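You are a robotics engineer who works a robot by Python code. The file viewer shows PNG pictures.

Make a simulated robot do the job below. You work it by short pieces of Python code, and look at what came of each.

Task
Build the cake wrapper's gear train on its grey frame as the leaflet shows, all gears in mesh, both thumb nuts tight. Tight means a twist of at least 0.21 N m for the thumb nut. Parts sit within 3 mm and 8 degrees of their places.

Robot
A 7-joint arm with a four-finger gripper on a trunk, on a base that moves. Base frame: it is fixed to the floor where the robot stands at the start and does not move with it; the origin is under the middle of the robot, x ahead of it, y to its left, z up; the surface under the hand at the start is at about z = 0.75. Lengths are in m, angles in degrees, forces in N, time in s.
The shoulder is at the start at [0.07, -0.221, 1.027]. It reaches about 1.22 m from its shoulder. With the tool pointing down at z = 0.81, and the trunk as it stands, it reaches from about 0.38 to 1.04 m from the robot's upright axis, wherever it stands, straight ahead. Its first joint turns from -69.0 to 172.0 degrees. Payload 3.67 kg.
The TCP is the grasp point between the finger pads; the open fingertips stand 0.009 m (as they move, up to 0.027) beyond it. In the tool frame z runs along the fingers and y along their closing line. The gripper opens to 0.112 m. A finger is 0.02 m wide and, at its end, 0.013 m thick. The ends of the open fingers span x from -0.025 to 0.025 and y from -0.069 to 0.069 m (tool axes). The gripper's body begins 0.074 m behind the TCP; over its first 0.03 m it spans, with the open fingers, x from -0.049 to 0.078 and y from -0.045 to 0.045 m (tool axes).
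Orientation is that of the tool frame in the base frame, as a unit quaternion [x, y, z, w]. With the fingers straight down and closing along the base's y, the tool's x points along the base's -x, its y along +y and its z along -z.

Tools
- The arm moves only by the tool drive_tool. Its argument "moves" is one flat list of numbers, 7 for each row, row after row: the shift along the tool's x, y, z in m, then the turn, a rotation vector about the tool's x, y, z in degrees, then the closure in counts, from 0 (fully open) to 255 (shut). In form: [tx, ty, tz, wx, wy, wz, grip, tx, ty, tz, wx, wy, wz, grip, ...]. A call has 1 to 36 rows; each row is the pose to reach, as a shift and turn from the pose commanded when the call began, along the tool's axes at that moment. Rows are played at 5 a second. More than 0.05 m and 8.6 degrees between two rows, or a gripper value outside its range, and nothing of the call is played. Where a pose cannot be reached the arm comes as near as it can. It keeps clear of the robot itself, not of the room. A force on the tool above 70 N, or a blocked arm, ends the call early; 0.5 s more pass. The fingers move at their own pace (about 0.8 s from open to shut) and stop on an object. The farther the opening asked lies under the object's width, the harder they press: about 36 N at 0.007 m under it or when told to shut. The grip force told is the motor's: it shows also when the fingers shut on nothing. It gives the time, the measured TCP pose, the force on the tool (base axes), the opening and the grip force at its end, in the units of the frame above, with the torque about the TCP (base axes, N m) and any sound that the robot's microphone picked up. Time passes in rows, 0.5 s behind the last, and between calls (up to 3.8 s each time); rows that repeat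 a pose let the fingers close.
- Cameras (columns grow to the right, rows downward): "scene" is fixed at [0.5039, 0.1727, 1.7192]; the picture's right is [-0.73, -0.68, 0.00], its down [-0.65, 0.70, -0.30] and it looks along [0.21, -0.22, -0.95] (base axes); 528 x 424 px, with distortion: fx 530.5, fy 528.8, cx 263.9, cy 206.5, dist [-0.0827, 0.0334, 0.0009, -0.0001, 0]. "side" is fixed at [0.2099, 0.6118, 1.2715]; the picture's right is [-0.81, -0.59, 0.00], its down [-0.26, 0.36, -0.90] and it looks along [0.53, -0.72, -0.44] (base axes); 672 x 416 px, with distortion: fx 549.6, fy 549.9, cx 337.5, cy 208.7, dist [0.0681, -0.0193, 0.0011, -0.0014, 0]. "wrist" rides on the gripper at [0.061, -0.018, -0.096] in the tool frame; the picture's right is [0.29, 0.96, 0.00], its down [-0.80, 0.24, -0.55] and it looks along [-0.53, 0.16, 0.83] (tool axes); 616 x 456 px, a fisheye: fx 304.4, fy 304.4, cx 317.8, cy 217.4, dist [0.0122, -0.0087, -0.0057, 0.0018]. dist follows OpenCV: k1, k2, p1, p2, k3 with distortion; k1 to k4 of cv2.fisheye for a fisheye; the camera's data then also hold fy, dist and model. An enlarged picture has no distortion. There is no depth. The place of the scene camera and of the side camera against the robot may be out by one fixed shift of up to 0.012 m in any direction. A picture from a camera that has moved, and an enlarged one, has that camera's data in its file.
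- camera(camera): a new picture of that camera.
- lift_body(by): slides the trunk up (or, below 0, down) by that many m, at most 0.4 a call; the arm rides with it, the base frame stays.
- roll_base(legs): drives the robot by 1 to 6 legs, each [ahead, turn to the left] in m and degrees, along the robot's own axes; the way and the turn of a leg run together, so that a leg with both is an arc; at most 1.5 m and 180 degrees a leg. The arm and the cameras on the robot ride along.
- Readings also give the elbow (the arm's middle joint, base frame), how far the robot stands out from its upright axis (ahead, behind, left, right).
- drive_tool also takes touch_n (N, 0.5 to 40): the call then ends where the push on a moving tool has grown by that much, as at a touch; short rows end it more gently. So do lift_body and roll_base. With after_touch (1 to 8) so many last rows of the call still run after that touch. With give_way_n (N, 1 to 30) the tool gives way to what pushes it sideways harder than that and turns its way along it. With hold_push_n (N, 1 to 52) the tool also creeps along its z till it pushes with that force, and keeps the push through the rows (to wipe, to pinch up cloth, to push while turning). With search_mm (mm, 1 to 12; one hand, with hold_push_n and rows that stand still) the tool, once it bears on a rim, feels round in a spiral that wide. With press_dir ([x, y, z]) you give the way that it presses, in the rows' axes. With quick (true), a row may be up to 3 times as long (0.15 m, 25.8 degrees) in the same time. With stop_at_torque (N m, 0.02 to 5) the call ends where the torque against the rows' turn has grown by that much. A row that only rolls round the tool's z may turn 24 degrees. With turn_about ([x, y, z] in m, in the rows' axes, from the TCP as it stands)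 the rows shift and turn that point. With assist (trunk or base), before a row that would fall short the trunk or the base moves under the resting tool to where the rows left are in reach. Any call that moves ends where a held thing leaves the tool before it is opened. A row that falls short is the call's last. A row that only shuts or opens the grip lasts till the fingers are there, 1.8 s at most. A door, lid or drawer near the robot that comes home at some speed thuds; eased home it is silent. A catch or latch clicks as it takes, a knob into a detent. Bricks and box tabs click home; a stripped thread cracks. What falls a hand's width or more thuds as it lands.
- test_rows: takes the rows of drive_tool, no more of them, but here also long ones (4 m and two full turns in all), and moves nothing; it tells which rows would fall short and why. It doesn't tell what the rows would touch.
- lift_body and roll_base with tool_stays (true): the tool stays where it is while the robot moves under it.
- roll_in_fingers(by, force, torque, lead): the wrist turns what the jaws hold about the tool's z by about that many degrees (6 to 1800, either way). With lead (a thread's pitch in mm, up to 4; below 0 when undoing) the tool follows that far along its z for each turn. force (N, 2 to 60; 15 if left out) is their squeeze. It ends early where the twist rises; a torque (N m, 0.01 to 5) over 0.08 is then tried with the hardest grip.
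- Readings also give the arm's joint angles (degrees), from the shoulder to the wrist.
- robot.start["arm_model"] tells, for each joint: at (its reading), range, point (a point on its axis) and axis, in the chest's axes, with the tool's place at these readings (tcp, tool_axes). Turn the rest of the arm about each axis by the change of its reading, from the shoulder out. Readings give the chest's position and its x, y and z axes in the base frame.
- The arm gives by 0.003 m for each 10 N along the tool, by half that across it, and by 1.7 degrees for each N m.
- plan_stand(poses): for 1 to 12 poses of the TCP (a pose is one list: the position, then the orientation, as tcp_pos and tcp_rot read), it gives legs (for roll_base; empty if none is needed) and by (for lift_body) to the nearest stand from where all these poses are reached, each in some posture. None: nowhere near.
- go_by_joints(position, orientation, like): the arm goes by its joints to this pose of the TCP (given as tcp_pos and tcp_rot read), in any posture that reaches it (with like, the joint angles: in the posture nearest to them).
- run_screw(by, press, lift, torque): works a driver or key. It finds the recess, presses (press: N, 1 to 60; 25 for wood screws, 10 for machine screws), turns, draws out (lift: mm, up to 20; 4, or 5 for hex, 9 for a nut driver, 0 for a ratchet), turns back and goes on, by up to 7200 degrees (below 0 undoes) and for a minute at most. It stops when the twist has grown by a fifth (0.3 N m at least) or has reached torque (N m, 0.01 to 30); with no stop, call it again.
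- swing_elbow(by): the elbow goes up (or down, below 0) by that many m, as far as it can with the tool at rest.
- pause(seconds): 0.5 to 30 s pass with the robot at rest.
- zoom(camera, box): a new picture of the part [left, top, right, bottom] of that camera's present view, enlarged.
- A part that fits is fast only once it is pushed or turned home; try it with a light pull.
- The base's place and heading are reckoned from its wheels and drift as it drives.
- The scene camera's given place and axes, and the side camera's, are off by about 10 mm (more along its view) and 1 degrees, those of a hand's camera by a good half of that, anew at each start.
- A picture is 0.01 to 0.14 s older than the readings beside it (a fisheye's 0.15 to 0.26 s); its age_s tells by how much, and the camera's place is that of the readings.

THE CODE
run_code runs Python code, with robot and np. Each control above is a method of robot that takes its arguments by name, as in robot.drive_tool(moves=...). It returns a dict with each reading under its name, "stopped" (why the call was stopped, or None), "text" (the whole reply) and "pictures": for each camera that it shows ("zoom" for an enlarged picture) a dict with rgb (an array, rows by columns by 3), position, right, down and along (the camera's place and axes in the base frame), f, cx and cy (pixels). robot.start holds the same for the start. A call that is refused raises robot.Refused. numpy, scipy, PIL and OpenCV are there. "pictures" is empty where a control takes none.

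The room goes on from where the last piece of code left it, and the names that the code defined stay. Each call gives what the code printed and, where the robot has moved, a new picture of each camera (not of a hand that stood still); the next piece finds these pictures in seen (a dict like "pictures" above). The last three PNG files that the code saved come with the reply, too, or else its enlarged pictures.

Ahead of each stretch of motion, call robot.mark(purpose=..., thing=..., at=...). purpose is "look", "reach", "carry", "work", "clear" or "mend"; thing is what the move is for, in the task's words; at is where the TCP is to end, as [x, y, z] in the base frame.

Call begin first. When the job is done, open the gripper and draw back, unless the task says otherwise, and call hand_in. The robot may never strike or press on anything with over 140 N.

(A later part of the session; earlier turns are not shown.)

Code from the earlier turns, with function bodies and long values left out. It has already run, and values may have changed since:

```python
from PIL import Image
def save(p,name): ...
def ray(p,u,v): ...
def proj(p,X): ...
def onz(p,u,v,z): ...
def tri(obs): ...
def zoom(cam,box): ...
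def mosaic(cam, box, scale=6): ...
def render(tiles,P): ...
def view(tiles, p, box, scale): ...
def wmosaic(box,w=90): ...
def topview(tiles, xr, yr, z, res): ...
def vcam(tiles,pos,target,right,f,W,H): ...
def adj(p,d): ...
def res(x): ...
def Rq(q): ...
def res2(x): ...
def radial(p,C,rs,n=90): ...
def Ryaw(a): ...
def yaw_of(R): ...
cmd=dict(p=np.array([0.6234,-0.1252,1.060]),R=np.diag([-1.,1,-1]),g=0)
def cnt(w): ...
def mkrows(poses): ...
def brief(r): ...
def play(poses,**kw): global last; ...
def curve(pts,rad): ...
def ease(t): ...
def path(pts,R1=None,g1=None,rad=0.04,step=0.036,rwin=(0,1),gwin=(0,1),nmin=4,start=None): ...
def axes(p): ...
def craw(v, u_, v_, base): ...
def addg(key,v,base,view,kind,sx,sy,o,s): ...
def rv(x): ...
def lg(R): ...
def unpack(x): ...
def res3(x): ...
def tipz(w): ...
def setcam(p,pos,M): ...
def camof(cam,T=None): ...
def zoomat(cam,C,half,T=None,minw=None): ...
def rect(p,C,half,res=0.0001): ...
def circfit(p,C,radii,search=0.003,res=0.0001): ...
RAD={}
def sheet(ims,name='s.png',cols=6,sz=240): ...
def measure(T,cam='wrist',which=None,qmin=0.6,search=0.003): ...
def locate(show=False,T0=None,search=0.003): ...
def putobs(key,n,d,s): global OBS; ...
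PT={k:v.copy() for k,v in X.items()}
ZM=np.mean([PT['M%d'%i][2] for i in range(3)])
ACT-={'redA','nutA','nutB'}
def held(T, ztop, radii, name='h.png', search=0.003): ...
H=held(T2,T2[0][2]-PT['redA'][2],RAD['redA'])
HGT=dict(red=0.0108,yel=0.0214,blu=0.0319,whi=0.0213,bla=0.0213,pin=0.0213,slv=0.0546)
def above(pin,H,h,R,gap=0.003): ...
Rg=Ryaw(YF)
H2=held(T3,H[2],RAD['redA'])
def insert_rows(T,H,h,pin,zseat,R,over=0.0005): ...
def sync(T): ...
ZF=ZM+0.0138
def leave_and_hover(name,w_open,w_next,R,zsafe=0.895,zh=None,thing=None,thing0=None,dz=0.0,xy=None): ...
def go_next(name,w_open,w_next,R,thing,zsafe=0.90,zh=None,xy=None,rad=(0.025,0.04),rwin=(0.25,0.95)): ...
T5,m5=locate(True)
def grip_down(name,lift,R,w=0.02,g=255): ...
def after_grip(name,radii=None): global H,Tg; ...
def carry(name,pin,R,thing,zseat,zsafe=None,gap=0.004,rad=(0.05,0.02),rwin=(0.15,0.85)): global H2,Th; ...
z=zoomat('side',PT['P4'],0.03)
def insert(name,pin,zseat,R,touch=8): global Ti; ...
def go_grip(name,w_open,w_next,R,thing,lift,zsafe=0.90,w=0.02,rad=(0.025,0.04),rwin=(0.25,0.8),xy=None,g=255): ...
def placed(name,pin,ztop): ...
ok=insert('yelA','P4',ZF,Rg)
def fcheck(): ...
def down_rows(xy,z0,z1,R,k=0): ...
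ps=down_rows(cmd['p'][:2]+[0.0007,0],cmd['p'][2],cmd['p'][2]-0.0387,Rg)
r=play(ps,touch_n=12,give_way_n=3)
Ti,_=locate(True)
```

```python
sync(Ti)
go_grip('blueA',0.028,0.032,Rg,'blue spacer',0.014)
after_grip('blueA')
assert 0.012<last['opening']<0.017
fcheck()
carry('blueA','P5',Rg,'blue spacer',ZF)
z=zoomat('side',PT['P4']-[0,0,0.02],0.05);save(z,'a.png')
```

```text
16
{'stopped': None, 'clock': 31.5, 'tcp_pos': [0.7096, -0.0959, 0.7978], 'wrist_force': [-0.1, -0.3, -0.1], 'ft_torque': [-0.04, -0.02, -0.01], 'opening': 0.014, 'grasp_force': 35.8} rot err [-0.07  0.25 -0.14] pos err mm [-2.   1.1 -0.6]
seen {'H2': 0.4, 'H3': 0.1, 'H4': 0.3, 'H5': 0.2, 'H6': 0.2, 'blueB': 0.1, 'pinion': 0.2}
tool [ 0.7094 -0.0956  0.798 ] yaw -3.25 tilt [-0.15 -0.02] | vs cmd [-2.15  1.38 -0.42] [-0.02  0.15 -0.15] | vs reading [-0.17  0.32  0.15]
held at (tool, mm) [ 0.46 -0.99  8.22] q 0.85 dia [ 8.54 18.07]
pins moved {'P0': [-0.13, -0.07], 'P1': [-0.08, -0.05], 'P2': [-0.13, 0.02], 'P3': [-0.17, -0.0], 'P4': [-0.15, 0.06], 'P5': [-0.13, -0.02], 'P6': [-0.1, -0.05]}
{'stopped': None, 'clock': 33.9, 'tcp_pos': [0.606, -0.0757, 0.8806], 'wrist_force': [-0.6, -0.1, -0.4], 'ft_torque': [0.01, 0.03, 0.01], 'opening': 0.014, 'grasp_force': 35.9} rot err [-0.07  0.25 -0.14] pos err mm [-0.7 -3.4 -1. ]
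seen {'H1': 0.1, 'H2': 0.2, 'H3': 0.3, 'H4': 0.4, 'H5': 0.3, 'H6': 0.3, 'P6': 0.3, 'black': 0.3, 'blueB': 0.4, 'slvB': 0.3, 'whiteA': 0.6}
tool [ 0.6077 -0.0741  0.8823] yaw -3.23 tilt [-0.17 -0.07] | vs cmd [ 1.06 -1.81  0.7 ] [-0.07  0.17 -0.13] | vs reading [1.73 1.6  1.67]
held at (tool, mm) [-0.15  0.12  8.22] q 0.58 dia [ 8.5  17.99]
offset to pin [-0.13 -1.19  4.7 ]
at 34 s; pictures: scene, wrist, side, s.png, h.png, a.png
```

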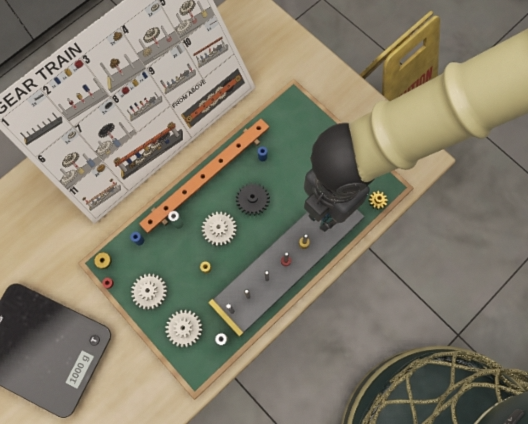

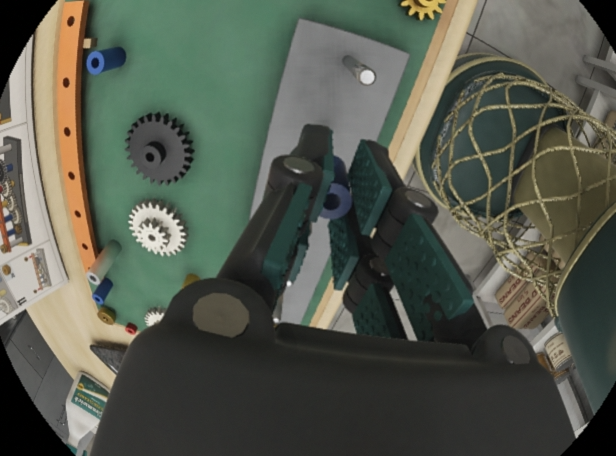

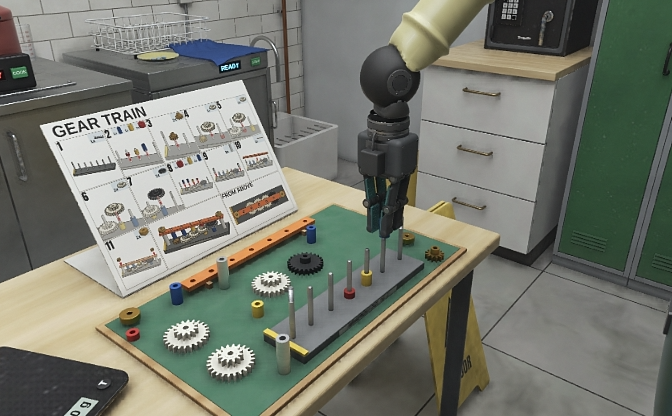

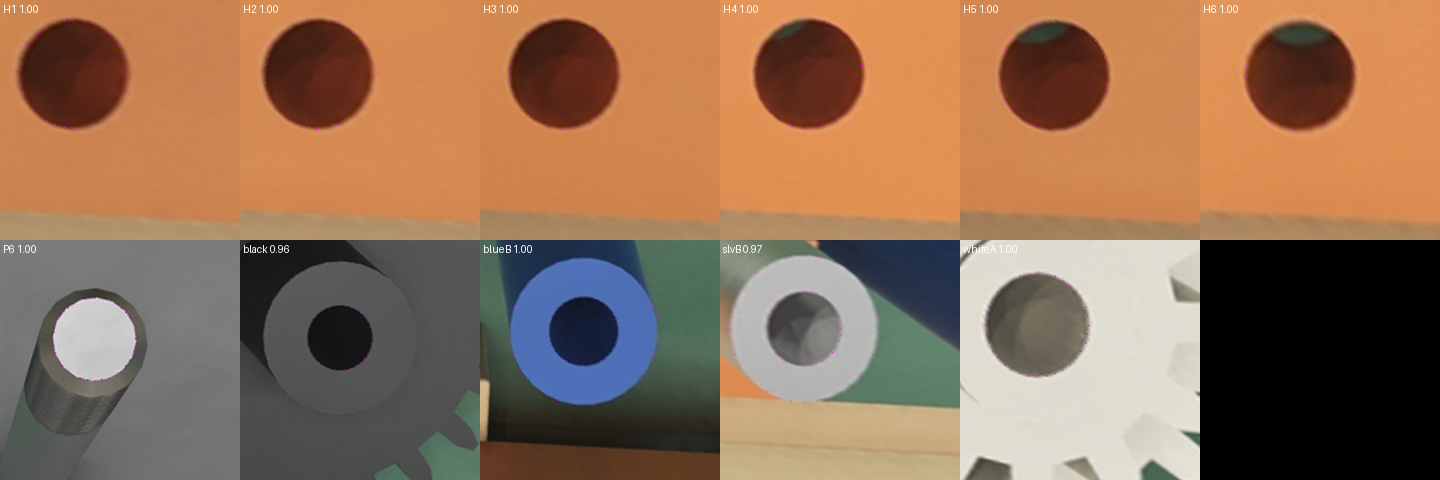

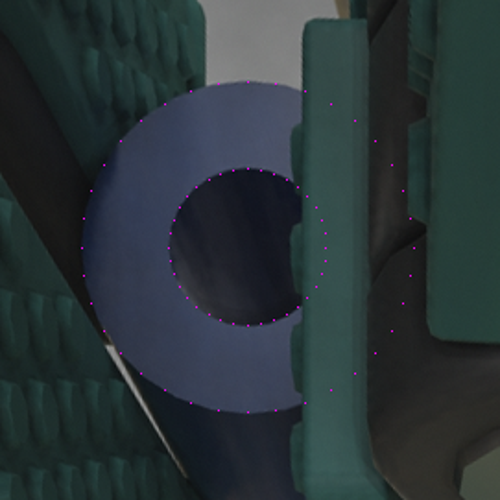

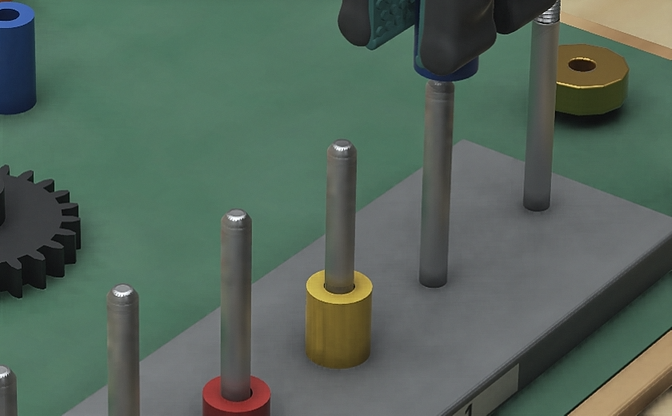

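```python
Tb,_=locate(search=0.004)
Hb=held(Tb,H[2],RAD['blueA'])
print('offset to pin',((Tb[0]+Tb[1]@(Hb+[0,0,HGT['blu']])-PT['P5'])*1000).round(2))
z=zoomat('side',PT['P5'],0.02)
def overlay(z,circles,name,up=2):
    from PIL import ImageDraw
    im=Image.fromarray(z['rgb']).resize((z['rgb'].shape[1]*up,z['rgb'].shape[0]*up),Image.LANCZOS);d=ImageDraw.Draw(im)
    a=np.linspace(0,2*np.pi,60,endpoint=False)
    for C,r in circles:
        for u,v in proj(z,np.array(C)+r*np.stack([np.cos(a),np.sin(a),0*a],1)):
            u=(u+.5)*up;v=(v+.5)*up;d.ellipse([u-1,v-1,u+1,v+1],fill=(255,0,255))
    im.save(name)
overlay(z,[(Tb[0]+Tb[1]@(Hb+[0,0,HGT['blu']]),0.009),(PT['P5']-[0,0,0.01],0.004)],'a.png')
print(z['age_s'],seen['wrist']['age_s'])
```

```text
seen {'H1': 0.1, 'H2': 0.2, 'H3': 0.3, 'H4': 0.4, 'H5': 0.3, 'H6': 0.3, 'P6': 0.3, 'black': 0.3, 'blueB': 0.4, 'slvB': 0.3, 'whiteA': 0.6}
tool [ 0.6077 -0.0741  0.8823] yaw -3.23 tilt [-0.17 -0.07] | vs cmd [ 1.06 -1.81  0.7 ] [-0.07  0.17 -0.13] | vs reading [1.73 1.6  1.67]
held at (tool, mm) [-0.15  0.12  8.22] q 0.58 dia [ 8.5  17.99]
offset to pin [-0.13 -1.19  4.7 ]
0.014 0.212
at 34 s; pictures: h.png, a.png
```

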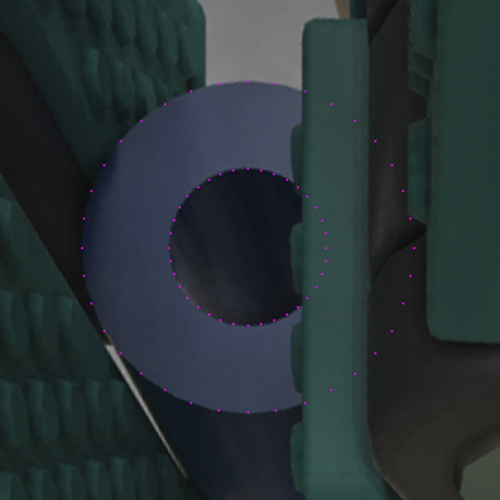

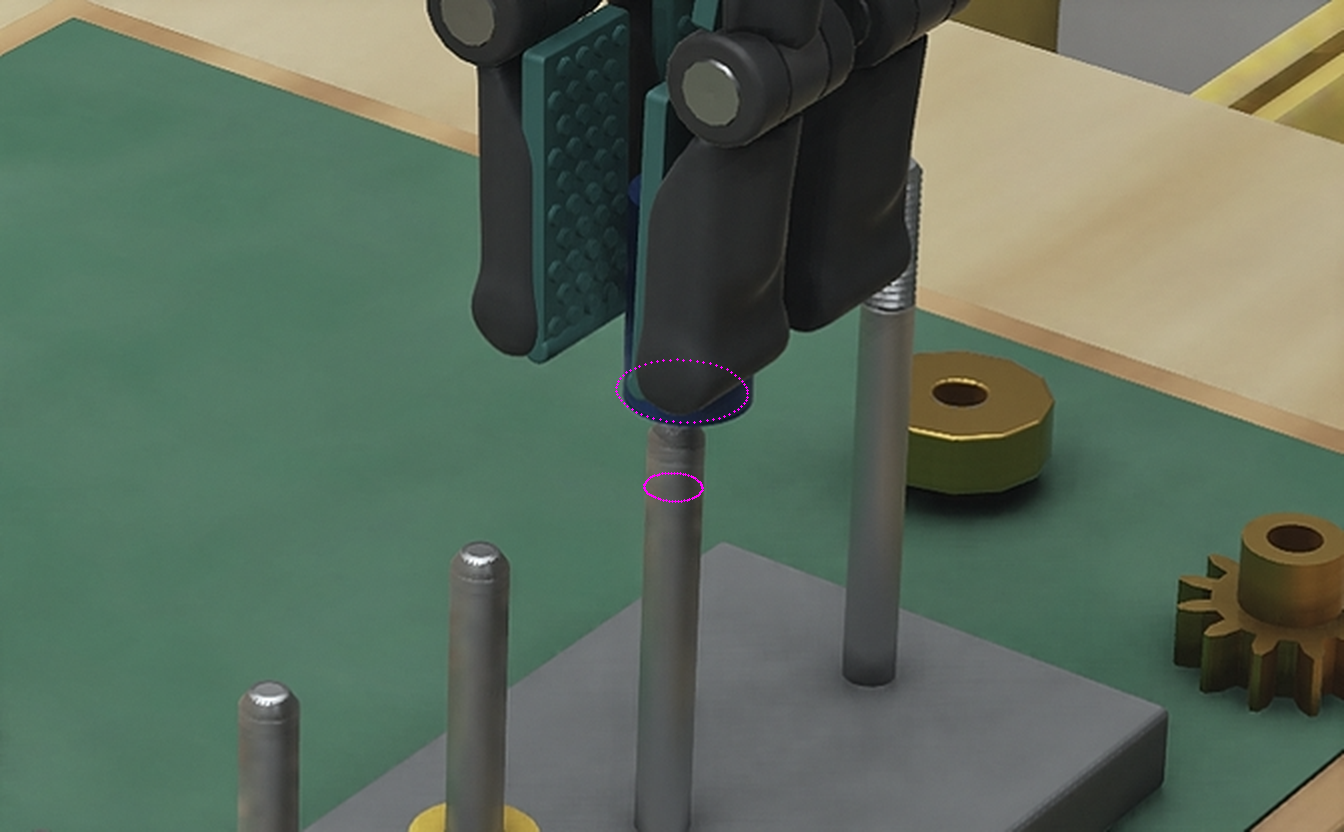

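```python
def settle():
    global last
    last=robot.pause(seconds=0.5);return last
settle();brief(last)
Th,_=locate(search=0.004)
H2=held(Th,H[2],RAD['blueA'])
print('offset to pin',((Th[0]+Th[1]@(H2+[0,0,HGT['blu']])-PT['P5'])*1000).round(2))
z=zoomat('side',PT['P5'],0.02)
overlay(z,[(Th[0]+Th[1]@(H2+[0,0,HGT['blu']]),0.009),(PT['P5']-[0,0,0.01],0.004)],'a.png')
```

```text
{'stopped': None, 'clock': 34.4, 'tcp_pos': [0.6062, -0.0757, 0.8808], 'wrist_force': [0.5, 0.7, -0.5], 'ft_torque': [0.0, 0.02, 0.03], 'opening': 0.014, 'grasp_force': 35.8} rot err [-0.07  0.25 -0.14] pos err mm [-0.5 -3.4 -0.8]
seen {'H1': 0.1, 'H2': 0.3, 'H3': 0.4, 'H4': 0.4, 'H5': 0.2, 'H6': 0.4, 'P6': 0.3, 'black': 0.4, 'blueB': 0.3, 'blueC': 0.5, 'redB': 0.4, 'slvB': 0.3, 'whiteA': 0.6}
tool [ 0.6074 -0.0748  0.8811] yaw -3.23 tilt [-0.15 -0.04] | vs cmd [ 0.7  -2.52 -0.42] [-0.04  0.15 -0.14] | vs reading [1.17 0.9  0.35]
held at (tool, mm) [-0.15  0.13  8.22] q 0.62 dia [ 8.5 18. ]
offset to pin [-0.49 -1.87  3.58]
at 34 s; pictures: scene, wrist, side, h.png, a.png
```

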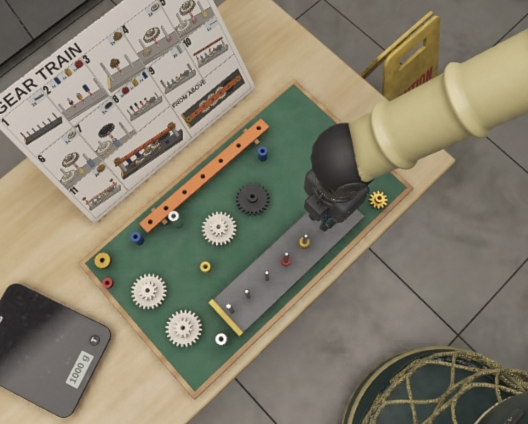

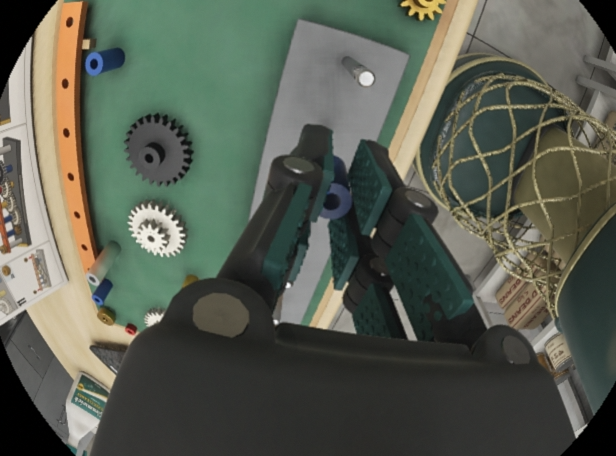

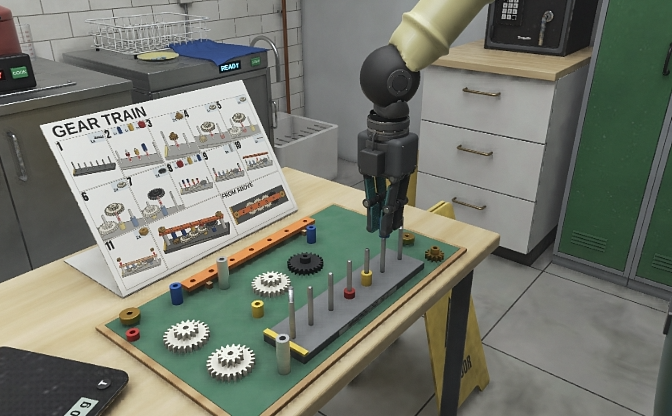

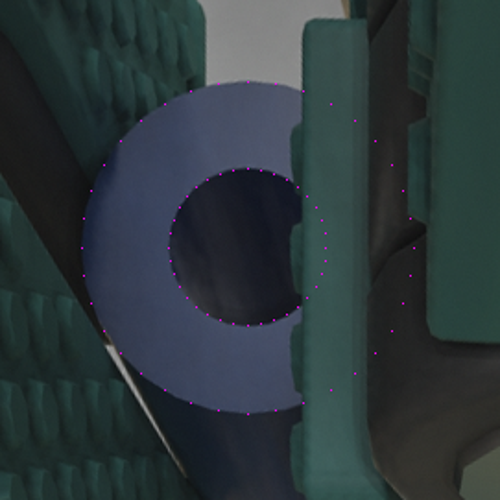

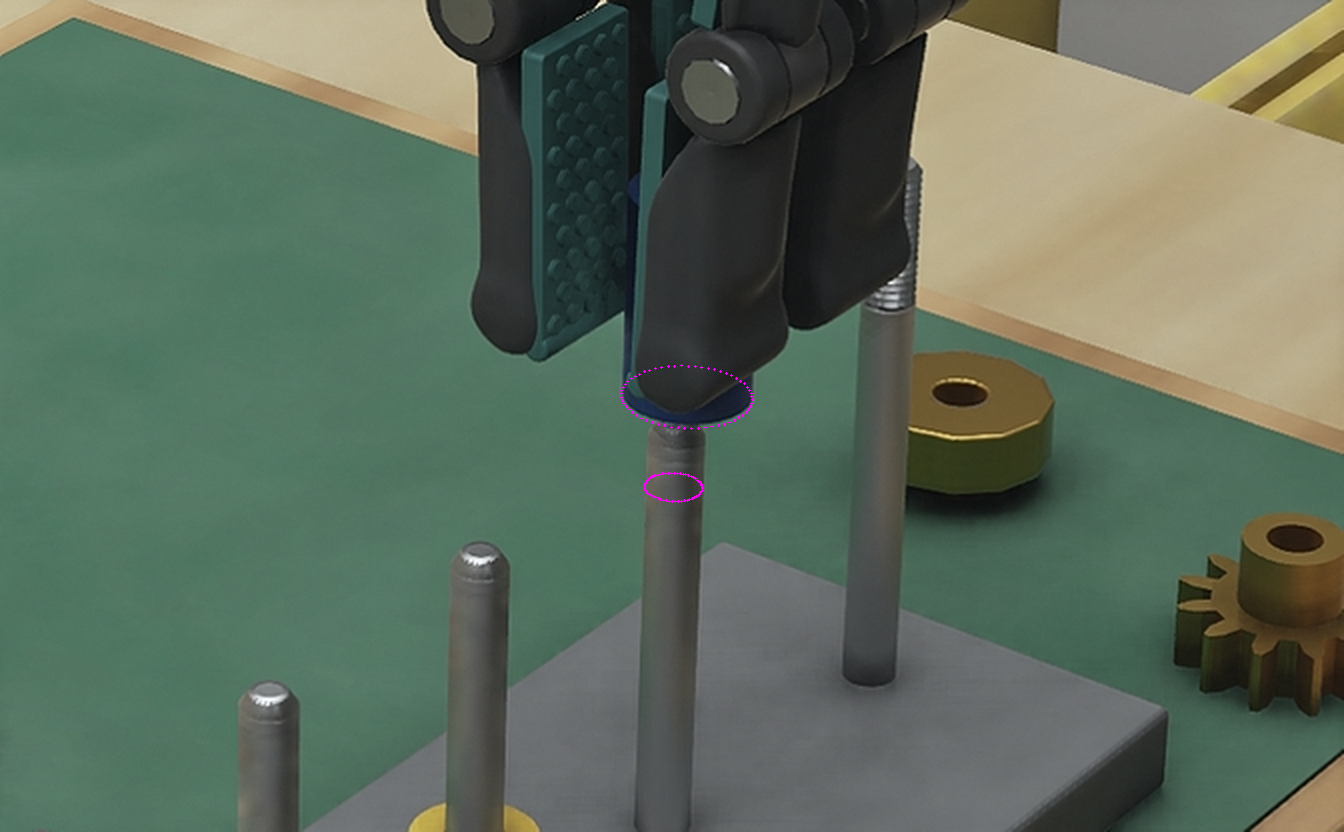

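```python
for i in range(7): PT['P%d'%i]+=[-0.00013,-0.00002,0]
def insert(name,pin,zseat,R,touch=10,gw=2,bias=(0,0)):
    global Ti
    h=HGT[name[:3]]
    ps=insert_rows(Th,H2,h,pin,zseat,R,over=0.0007);print('rows',len(ps))
    ps=[(p+[bias[0],bias[1],0],R_,g) for p,R_,g in ps]
    r=play(ps,touch_n=touch,**({'give_way_n':gw} if gw else {}))
    Ti,_=locate()
    off=(Ti[0]+Ti[1]@(H2+[0,0,h])-np.r_[PT[pin][:2],zseat])*1000
    print('offset to seat',off.round(2));sync(Ti)
    return abs(off[2])<1.5
ok=insert('blueA','P5',ZF,Rg,bias=(0,0.0002));print(ok,last['text'][-300:])
fcheck()
# tooth phases
def teeth(z,C,r,N,ref=0.0):
    I=radial(z,C,np.array([r-0.0005,r,r+0.0005]),720).mean(0)
    a=np.linspace(0,2*np.pi,720,endpoint=False)
    g=I[:,0];F=(g*np.exp(1j*N*a)).mean()
    return np.degrees(np.angle(F))/N,abs(F)
ims=[]
for n in['pinion','whiteA','whiteB','whiteC','black']:
    z=zoomat('scene',PT[n],0.04);C=np.r_[PT[n][:2],ZM+0.0105]
    ims.append((n,rect(z,C,0.036,0.00012)))
    if n=='pinion': print(n,teeth(z,C,0.015,12))
    else: print(n,teeth(z,C,0.030,24),teeth(z,PT[n]-[0,0,0.0005],0.015,12))
sheet(ims,'s.png',3,600)
```

```text
rows 19
{'stopped': None, 'clock': 38.5, 'tcp_pos': [0.6078, -0.0735, 0.81], 'wrist_force': [0.4, -0.8, 1.3], 'ft_torque': [-0.01, -0.01, -0.01], 'opening': 0.014, 'grasp_force': 36.1} rot err [-0.24  0.09 -0.14] pos err mm [ 0.2 -0.7 -1. ]
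seen {'H4': 0.2, 'H5': 0.5, 'P6': 0.3, 'black': 0.4, 'blueB': 0.1}
tool [ 0.6078 -0.073   0.8125] yaw -3.24 tilt [-0.12 -0.1 ] | vs cmd [ 0.22 -0.27  1.44] [-0.1   0.12 -0.15] | vs reading [0.05 0.46 2.47]
offset to seat [ 0.14 -0.14  0.74]
True s allow a turn about the tool's z of: [130.0, -160.0]
trunk travel left (down, up): [-0.475, 0.365]
robot x, y, heading: [0.0006, -0.0003, 0.1]
stands out: [0.676, 0.28, 0.3, 0.372]
chest position: [0.0002, 0.0003, 1.0261]
chest axes: [[1.0, 0.0, -0.0001], [0.0, 1.0, 0.0002], [0.0001, -0.0002, 1.0]]
pins moved {'P0': [-0.0, -0.03], 'P1': [0.02, -0.02], 'P2': [0.01, 0.02], 'P3': [-0.05, 0.04], 'P4': [0.04, 0.17]}
pinion (np.float64(10.878403842711563), np.float64(57.26979484755822))
whiteA (np.float64(7.422578366963701), np.float64(50.82524369694711)) (np.float64(-0.00792981671389372), np.float64(27.494838110938602))
whiteB (np.float64(-5.20193910772193), np.float64(53.267139041984755)) (np.float64(2.2959100076944727), np.float64(27.123243175846515))
whiteC (np.float64(0.4399090686949472), np.float64(51.708944474725904)) (np.float64(8.023791642900296), np.float64(28.05885616424794))
black (np.float64(4.362950539425748), np.float64(13.240019241471837)) (np.float64(-10.651748363223552), np.float64(0.07131512651861997))
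at 38 s; pictures: scene, wrist, side, s.png
```

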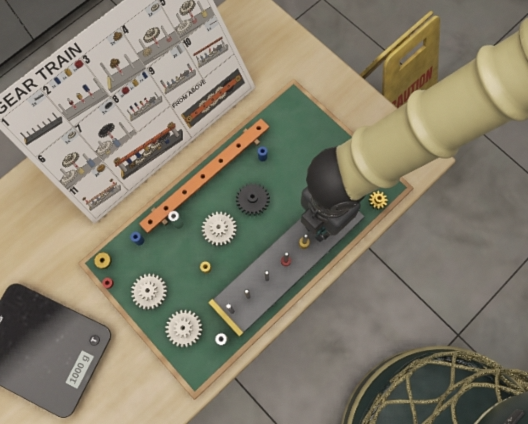

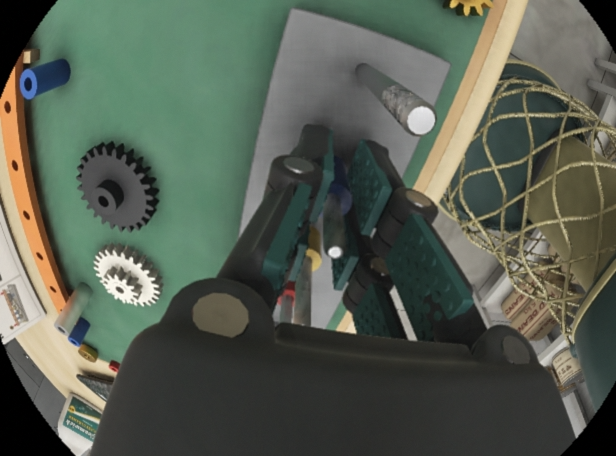

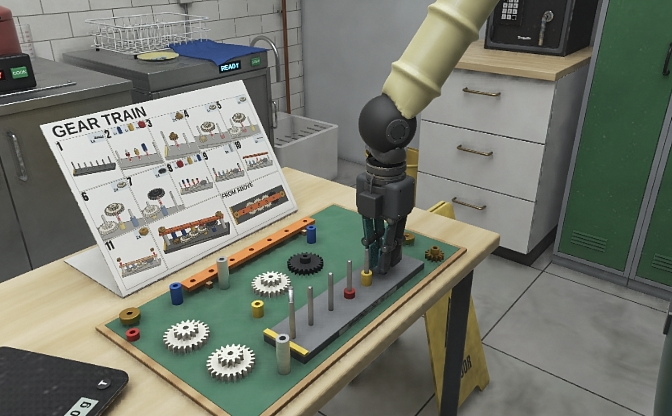

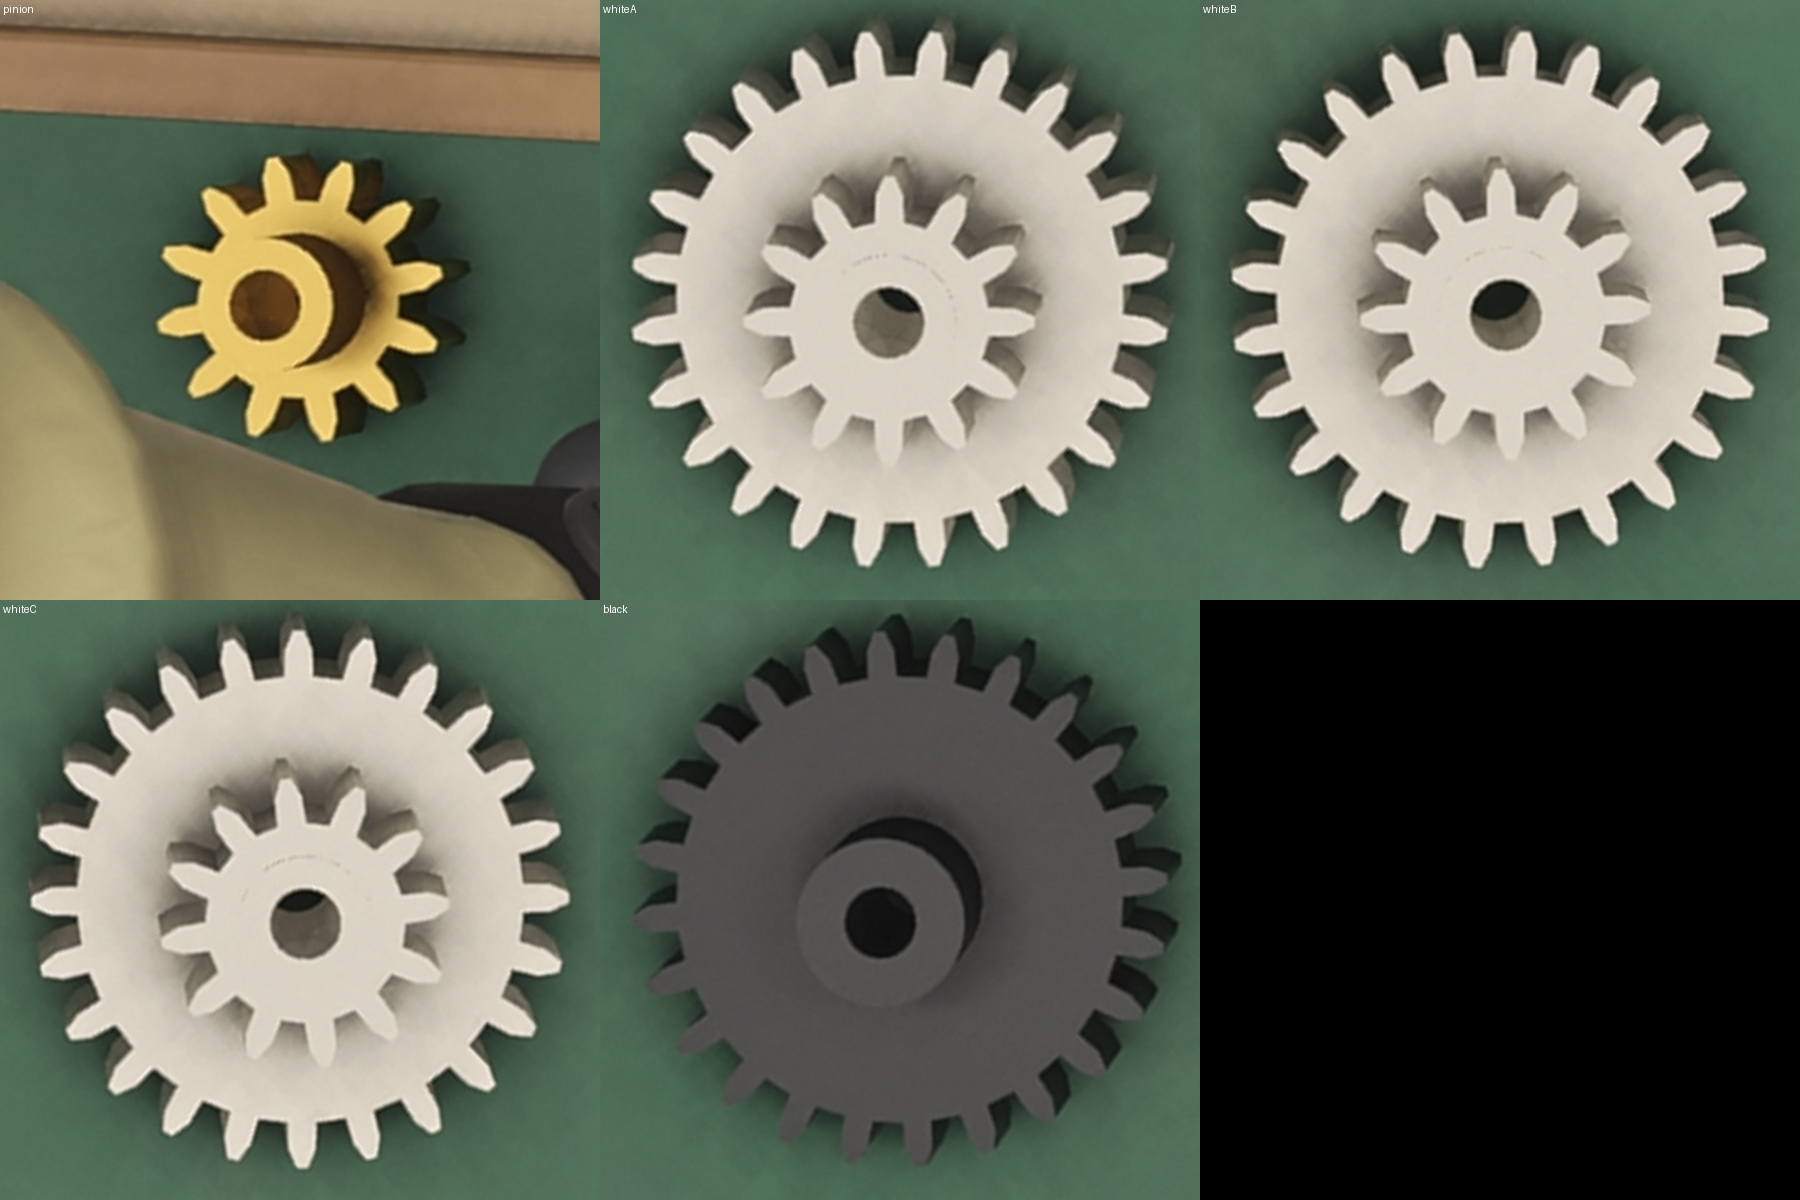

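```python
def after_grip(name):
    global H,Tg
    ACT.discard(name)
    Tg,_=locate(search=0.004)
    H=np.array([0,0.0003,Tg[0][2]-PT[name][2]]);sync(Tg);print('top at tool z',H[2])
def carry(name,pin,R,thing,zseat,zsafe=None,gap=0.004,rad=(0.05,0.02),rwin=(0.15,0.85),via=None):
    global Th,H2
    h=HGT[name[:3]];tgt=above(pin,H,h,R,gap);zs=zsafe or tgt[2]+0.022
    robot.mark(purpose='carry',thing=thing,at=[*tgt[:2],zseat+h+H[2]])
    pts=[np.r_[cmd['p'][:2],zs]]+([np.r_[via,zs]] if via is not None else [])+[np.r_[tgt[:2],zs],tgt]
    play(path(pts,R,rad=list(rad),rwin=rwin))
    settle()
    Th,_=locate(search=0.004)
    H2=held(Th,H[2],RAD[name])
    B=Th[0]+Th[1]@(H2+[0,0,h])
    print('offset to pin',((B-PT[pin])*1000).round(2))
go_grip('pinion',0.028,0.030,Ryaw(10.9),'brass pinion',0.0125,zsafe=0.915,w=0.016)
after_grip('pinion')
assert 0.009<last['opening']<0.015
# keep the pinion's underside above the tall posts and pass on the robot's side of the pins
carry('pinion','P1',Rg,'brass pinion',ZF,zsafe=0.912,rad=(0.035,0.025))
z=zoomat('side',PT['P1'],0.03)
overlay(z,[(Th[0]+Th[1]@(H2+[0,0,HGT['pin']]),0.0174),(PT['P1']-[0,0,0.01],0.004)],'a.png')
```

```text
17
{'stopped': None, 'clock': 42.4, 'tcp_pos': [0.5662, -0.187, 0.7959], 'wrist_force': [-3.3, -1.6, 5.3], 'ft_torque': [-0.03, 0.05, 0.0], 'opening': 0.012, 'grasp_force': 35.5} rot err [-0.02  0.16 -0.19] pos err mm [-0.3  0.7 -0.8]
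seen {'black': 0.0}
tool [ 0.5668 -0.187   0.7966] yaw 10.69 tilt [-0.13  0.01] | vs cmd [ 0.36  0.71 -0.05] [ 0.01  0.13 -0.21] | vs reading [ 0.64 -0.02  0.71]
top at tool z 0.01738989495311627
{'stopped': None, 'clock': 46.5, 'tcp_pos': [0.6187, 0.1098, 0.879], 'wrist_force': [-1.0, -0.4, -0.1], 'ft_torque': [-0.04, -0.02, 0.04], 'opening': 0.012, 'grasp_force': 36.0} rot err [ 0.16 -0.17  0.18] pos err mm [ 1.  -0.3 -1. ]
seen {'H0': 0.6, 'H1': 0.3, 'H2': 0.2, 'P2': 1.6, 'blueC': 0.6, 'redB': 1.0, 'slvA': 0.2, 'slvB': 0.1, 'whiteA': 0.2, 'whiteC': 1.1, 'yelB': 0.5}
tool [0.6181 0.1106 0.8786] yaw -2.87 tilt [0.22 0.16] | vs cmd [ 0.31  0.48 -1.37] [ 0.16 -0.22  0.22] | vs reading [-0.45  1.1  -0.57]
held at (tool, mm) [-0.26  0.4  17.39] q 0.49 dia [ 8.55 16.14]
offset to pin [0.38 0.85 2.63]
at 47 s; pictures: scene, wrist, side, h.png, a.png
```

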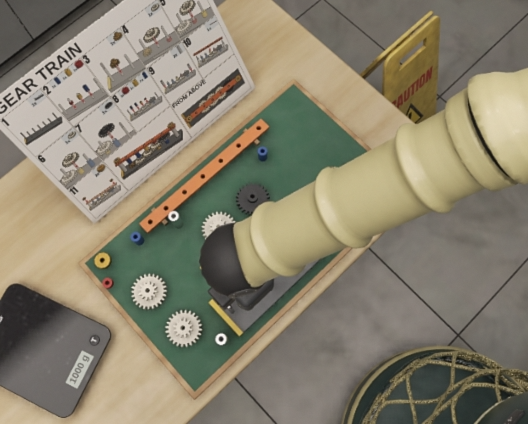

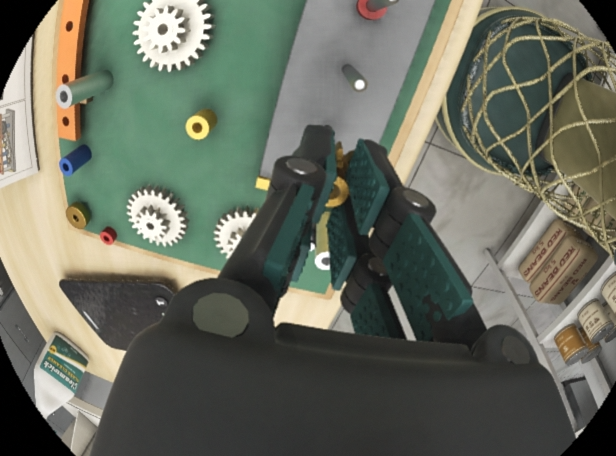

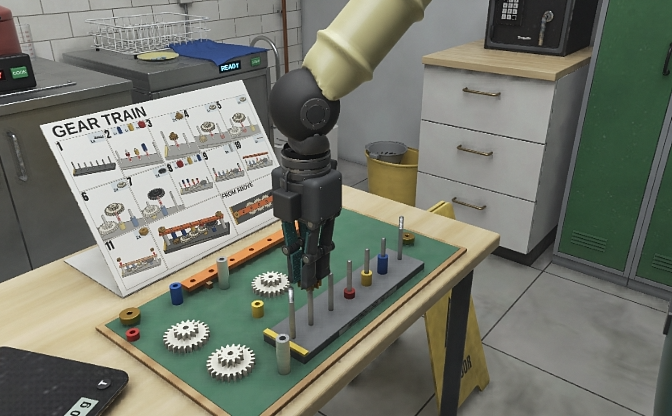

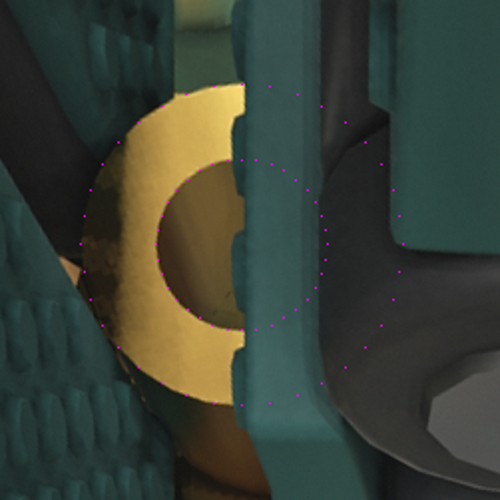

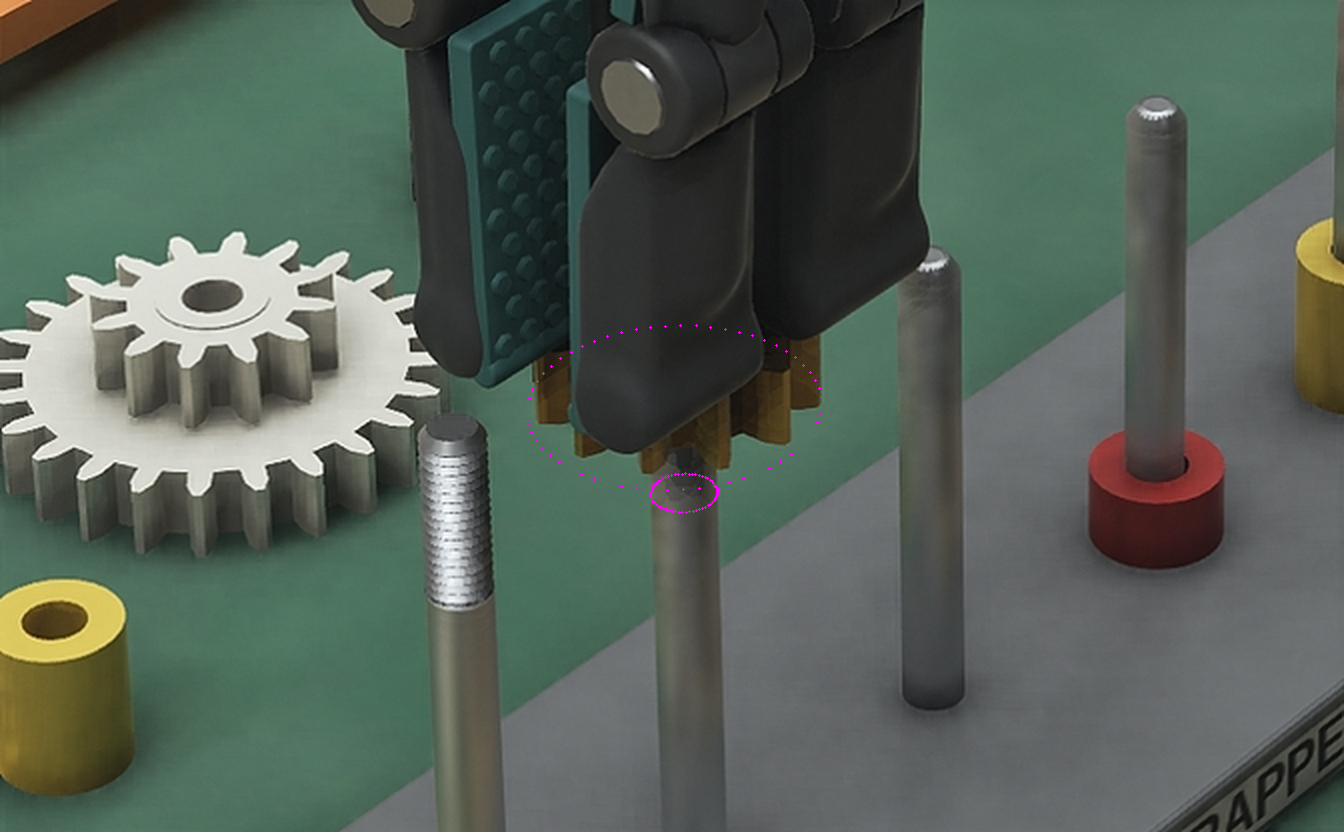

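```python
H2=held(Th,0.0166,RAD['pinion'])
ok=insert('pinion','P1',ZF,Rg);print(ok)
z=zoomat('side',np.r_[PT['P1'][:2],0.785],0.03)
overlay(z,[(np.r_[PT['P1'][:2],ZF+0.0005],0.0174)],'a.png')
```

```text
held at (tool, mm) [ 0.16  0.23 16.6 ] q 0.47 dia [ 8.5  16.04]
rows 19
{'stopped': None, 'clock': 51.1, 'tcp_pos': [0.6177, 0.1112, 0.8099], 'wrist_force': [-0.1, 1.3, 2.3], 'ft_torque': [-0.02, 0.01, 0.0], 'opening': 0.012, 'grasp_force': 35.9} rot err [ 0.08 -0.08  0.18] pos err mm [0.  0.9 1.1]
seen {'H0': 0.2, 'H1': 1.2, 'P2': 1.7, 'blueC': 0.3, 'redB': 0.6, 'whiteA': 0.2, 'whiteC': 1.2, 'yelB': 0.5}
tool [0.6178 0.1103 0.8101] yaw -2.89 tilt [0.16 0.17] | vs cmd [ 0.15 -0.03  1.27] [ 0.17 -0.16  0.21] | vs reading [ 0.12 -0.95  0.18]
offset to seat [0.25 0.08 0.57]
True
at 51 s; pictures: scene, wrist, side, h.png, a.png
```

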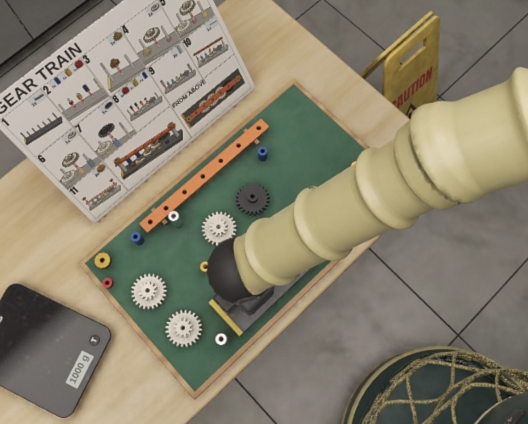

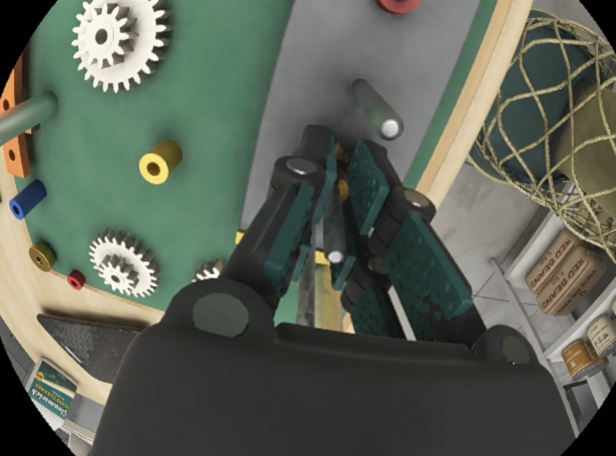

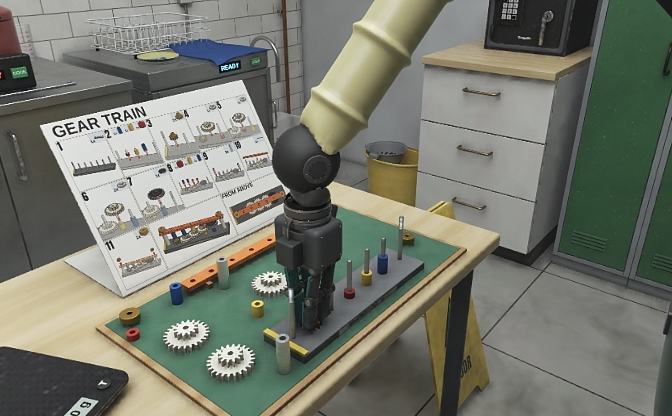

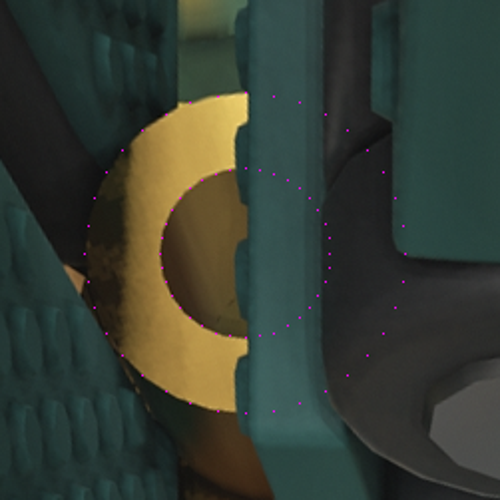

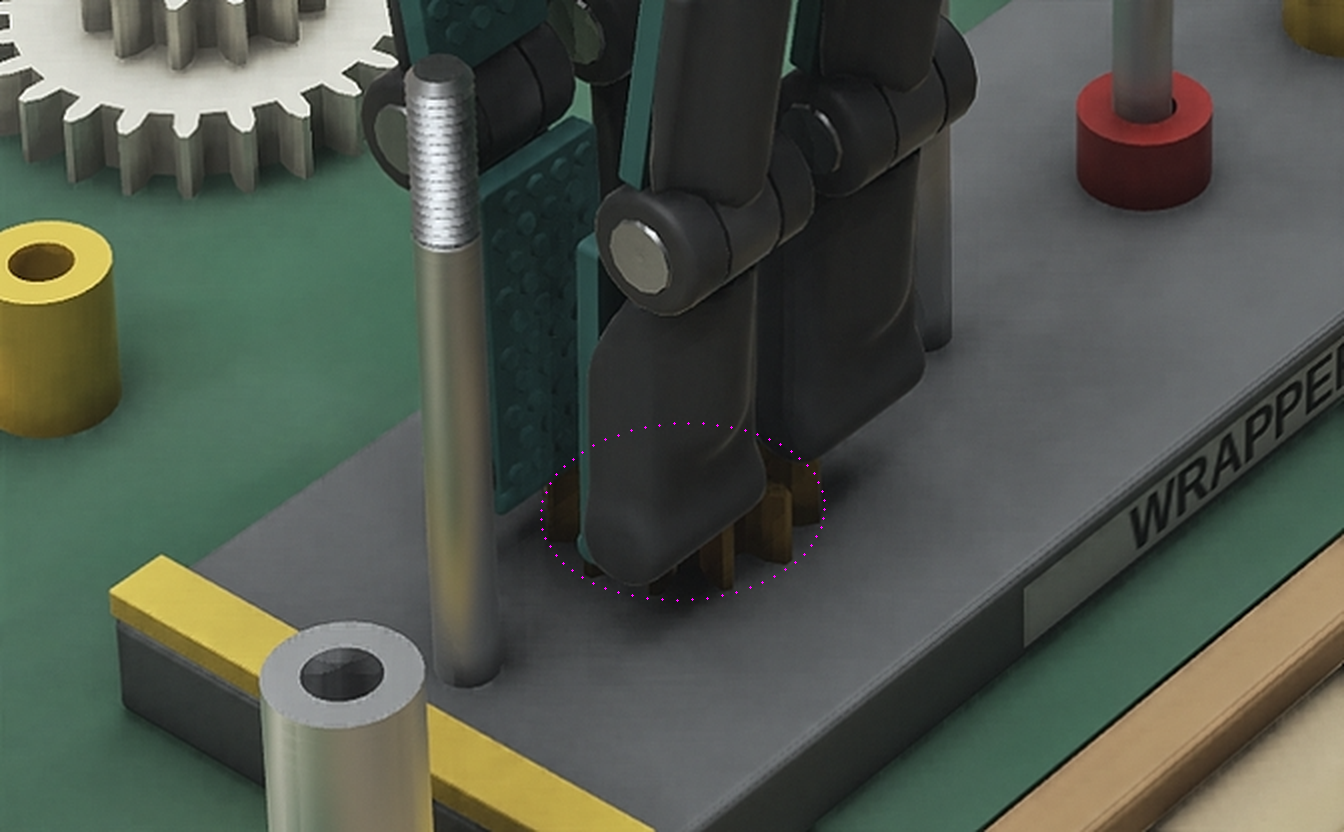

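```python
go_grip('whiteB',0.026,0.046,Ryaw(2.3),'white gear',0.0135,zsafe=0.915,w=0.04,rad=(0.025,0.035))
after_grip('whiteB')
assert 0.026<last['opening']<0.036
fcheck()
z=zoomat('scene',np.r_[PT['P1'][:2],ZF+0.01],0.03)
f=circfit(z,np.r_[PT['P1'][:2],ZF+0.0213],RAD['pinion'],0.002);print('pinion top',(f['X']-PT['P1'])*1000,f['q'])
C=np.r_[PT['P1'][:2],ZF+0.0105];print('pinion phase',teeth(z,C,0.015,12));Image.fromarray(rect(z,C,0.025)).save('b.png')
carry('whiteB','P2',Rg,'white gear',ZF,zsafe=0.915,rad=(0.03,0.022))
z=zoomat('side',PT['P2'],0.04)
overlay(z,[(Th[0]+Th[1]@(H2+[0,0,HGT['whi']-0.0005]),0.0323),(PT['P2']-[0,0,0.02],0.004)],'a.png')
```

```text
18
{'stopped': None, 'clock': 55.3, 'tcp_pos': [0.6622, 0.228, 0.7963], 'wrist_force': [0.4, 0.4, 2.5], 'ft_torque': [0.12, -0.01, 0.0], 'opening': 0.0304, 'grasp_force': 35.9} rot err [ 0.17 -0.16  0.21] pos err mm [ 0.6 -0.5 -1.6]
seen {'redB': 0.5, 'slvA': 0.1, 'whiteC': 0.6}
tool [0.6614 0.2283 0.7968] yaw 2.59 tilt [0.19 0.2 ] | vs cmd [-0.16 -0.15 -1.1 ] [ 0.2  -0.19  0.28] | vs reading [-0.75  0.34  0.47]
top at tool z 0.017522736313564713
pins moved {}
Traceback (most recent call last):
  File "code25", line 7, in <module>
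    f=circfit(z,np.r_[PT['P1'][:2],ZF+0.0213],RAD['pinion'],0.002);print('pinion top',(f['X']-PT['P1'])*1000,f['q'])
                                                                                       ~^^^^^
TypeError: 'NoneType' object is not subscriptable
at 55 s; pictures: scene, wrist, side, 509_zoom.png, 510_zoom.png, 511_zoom.png
```

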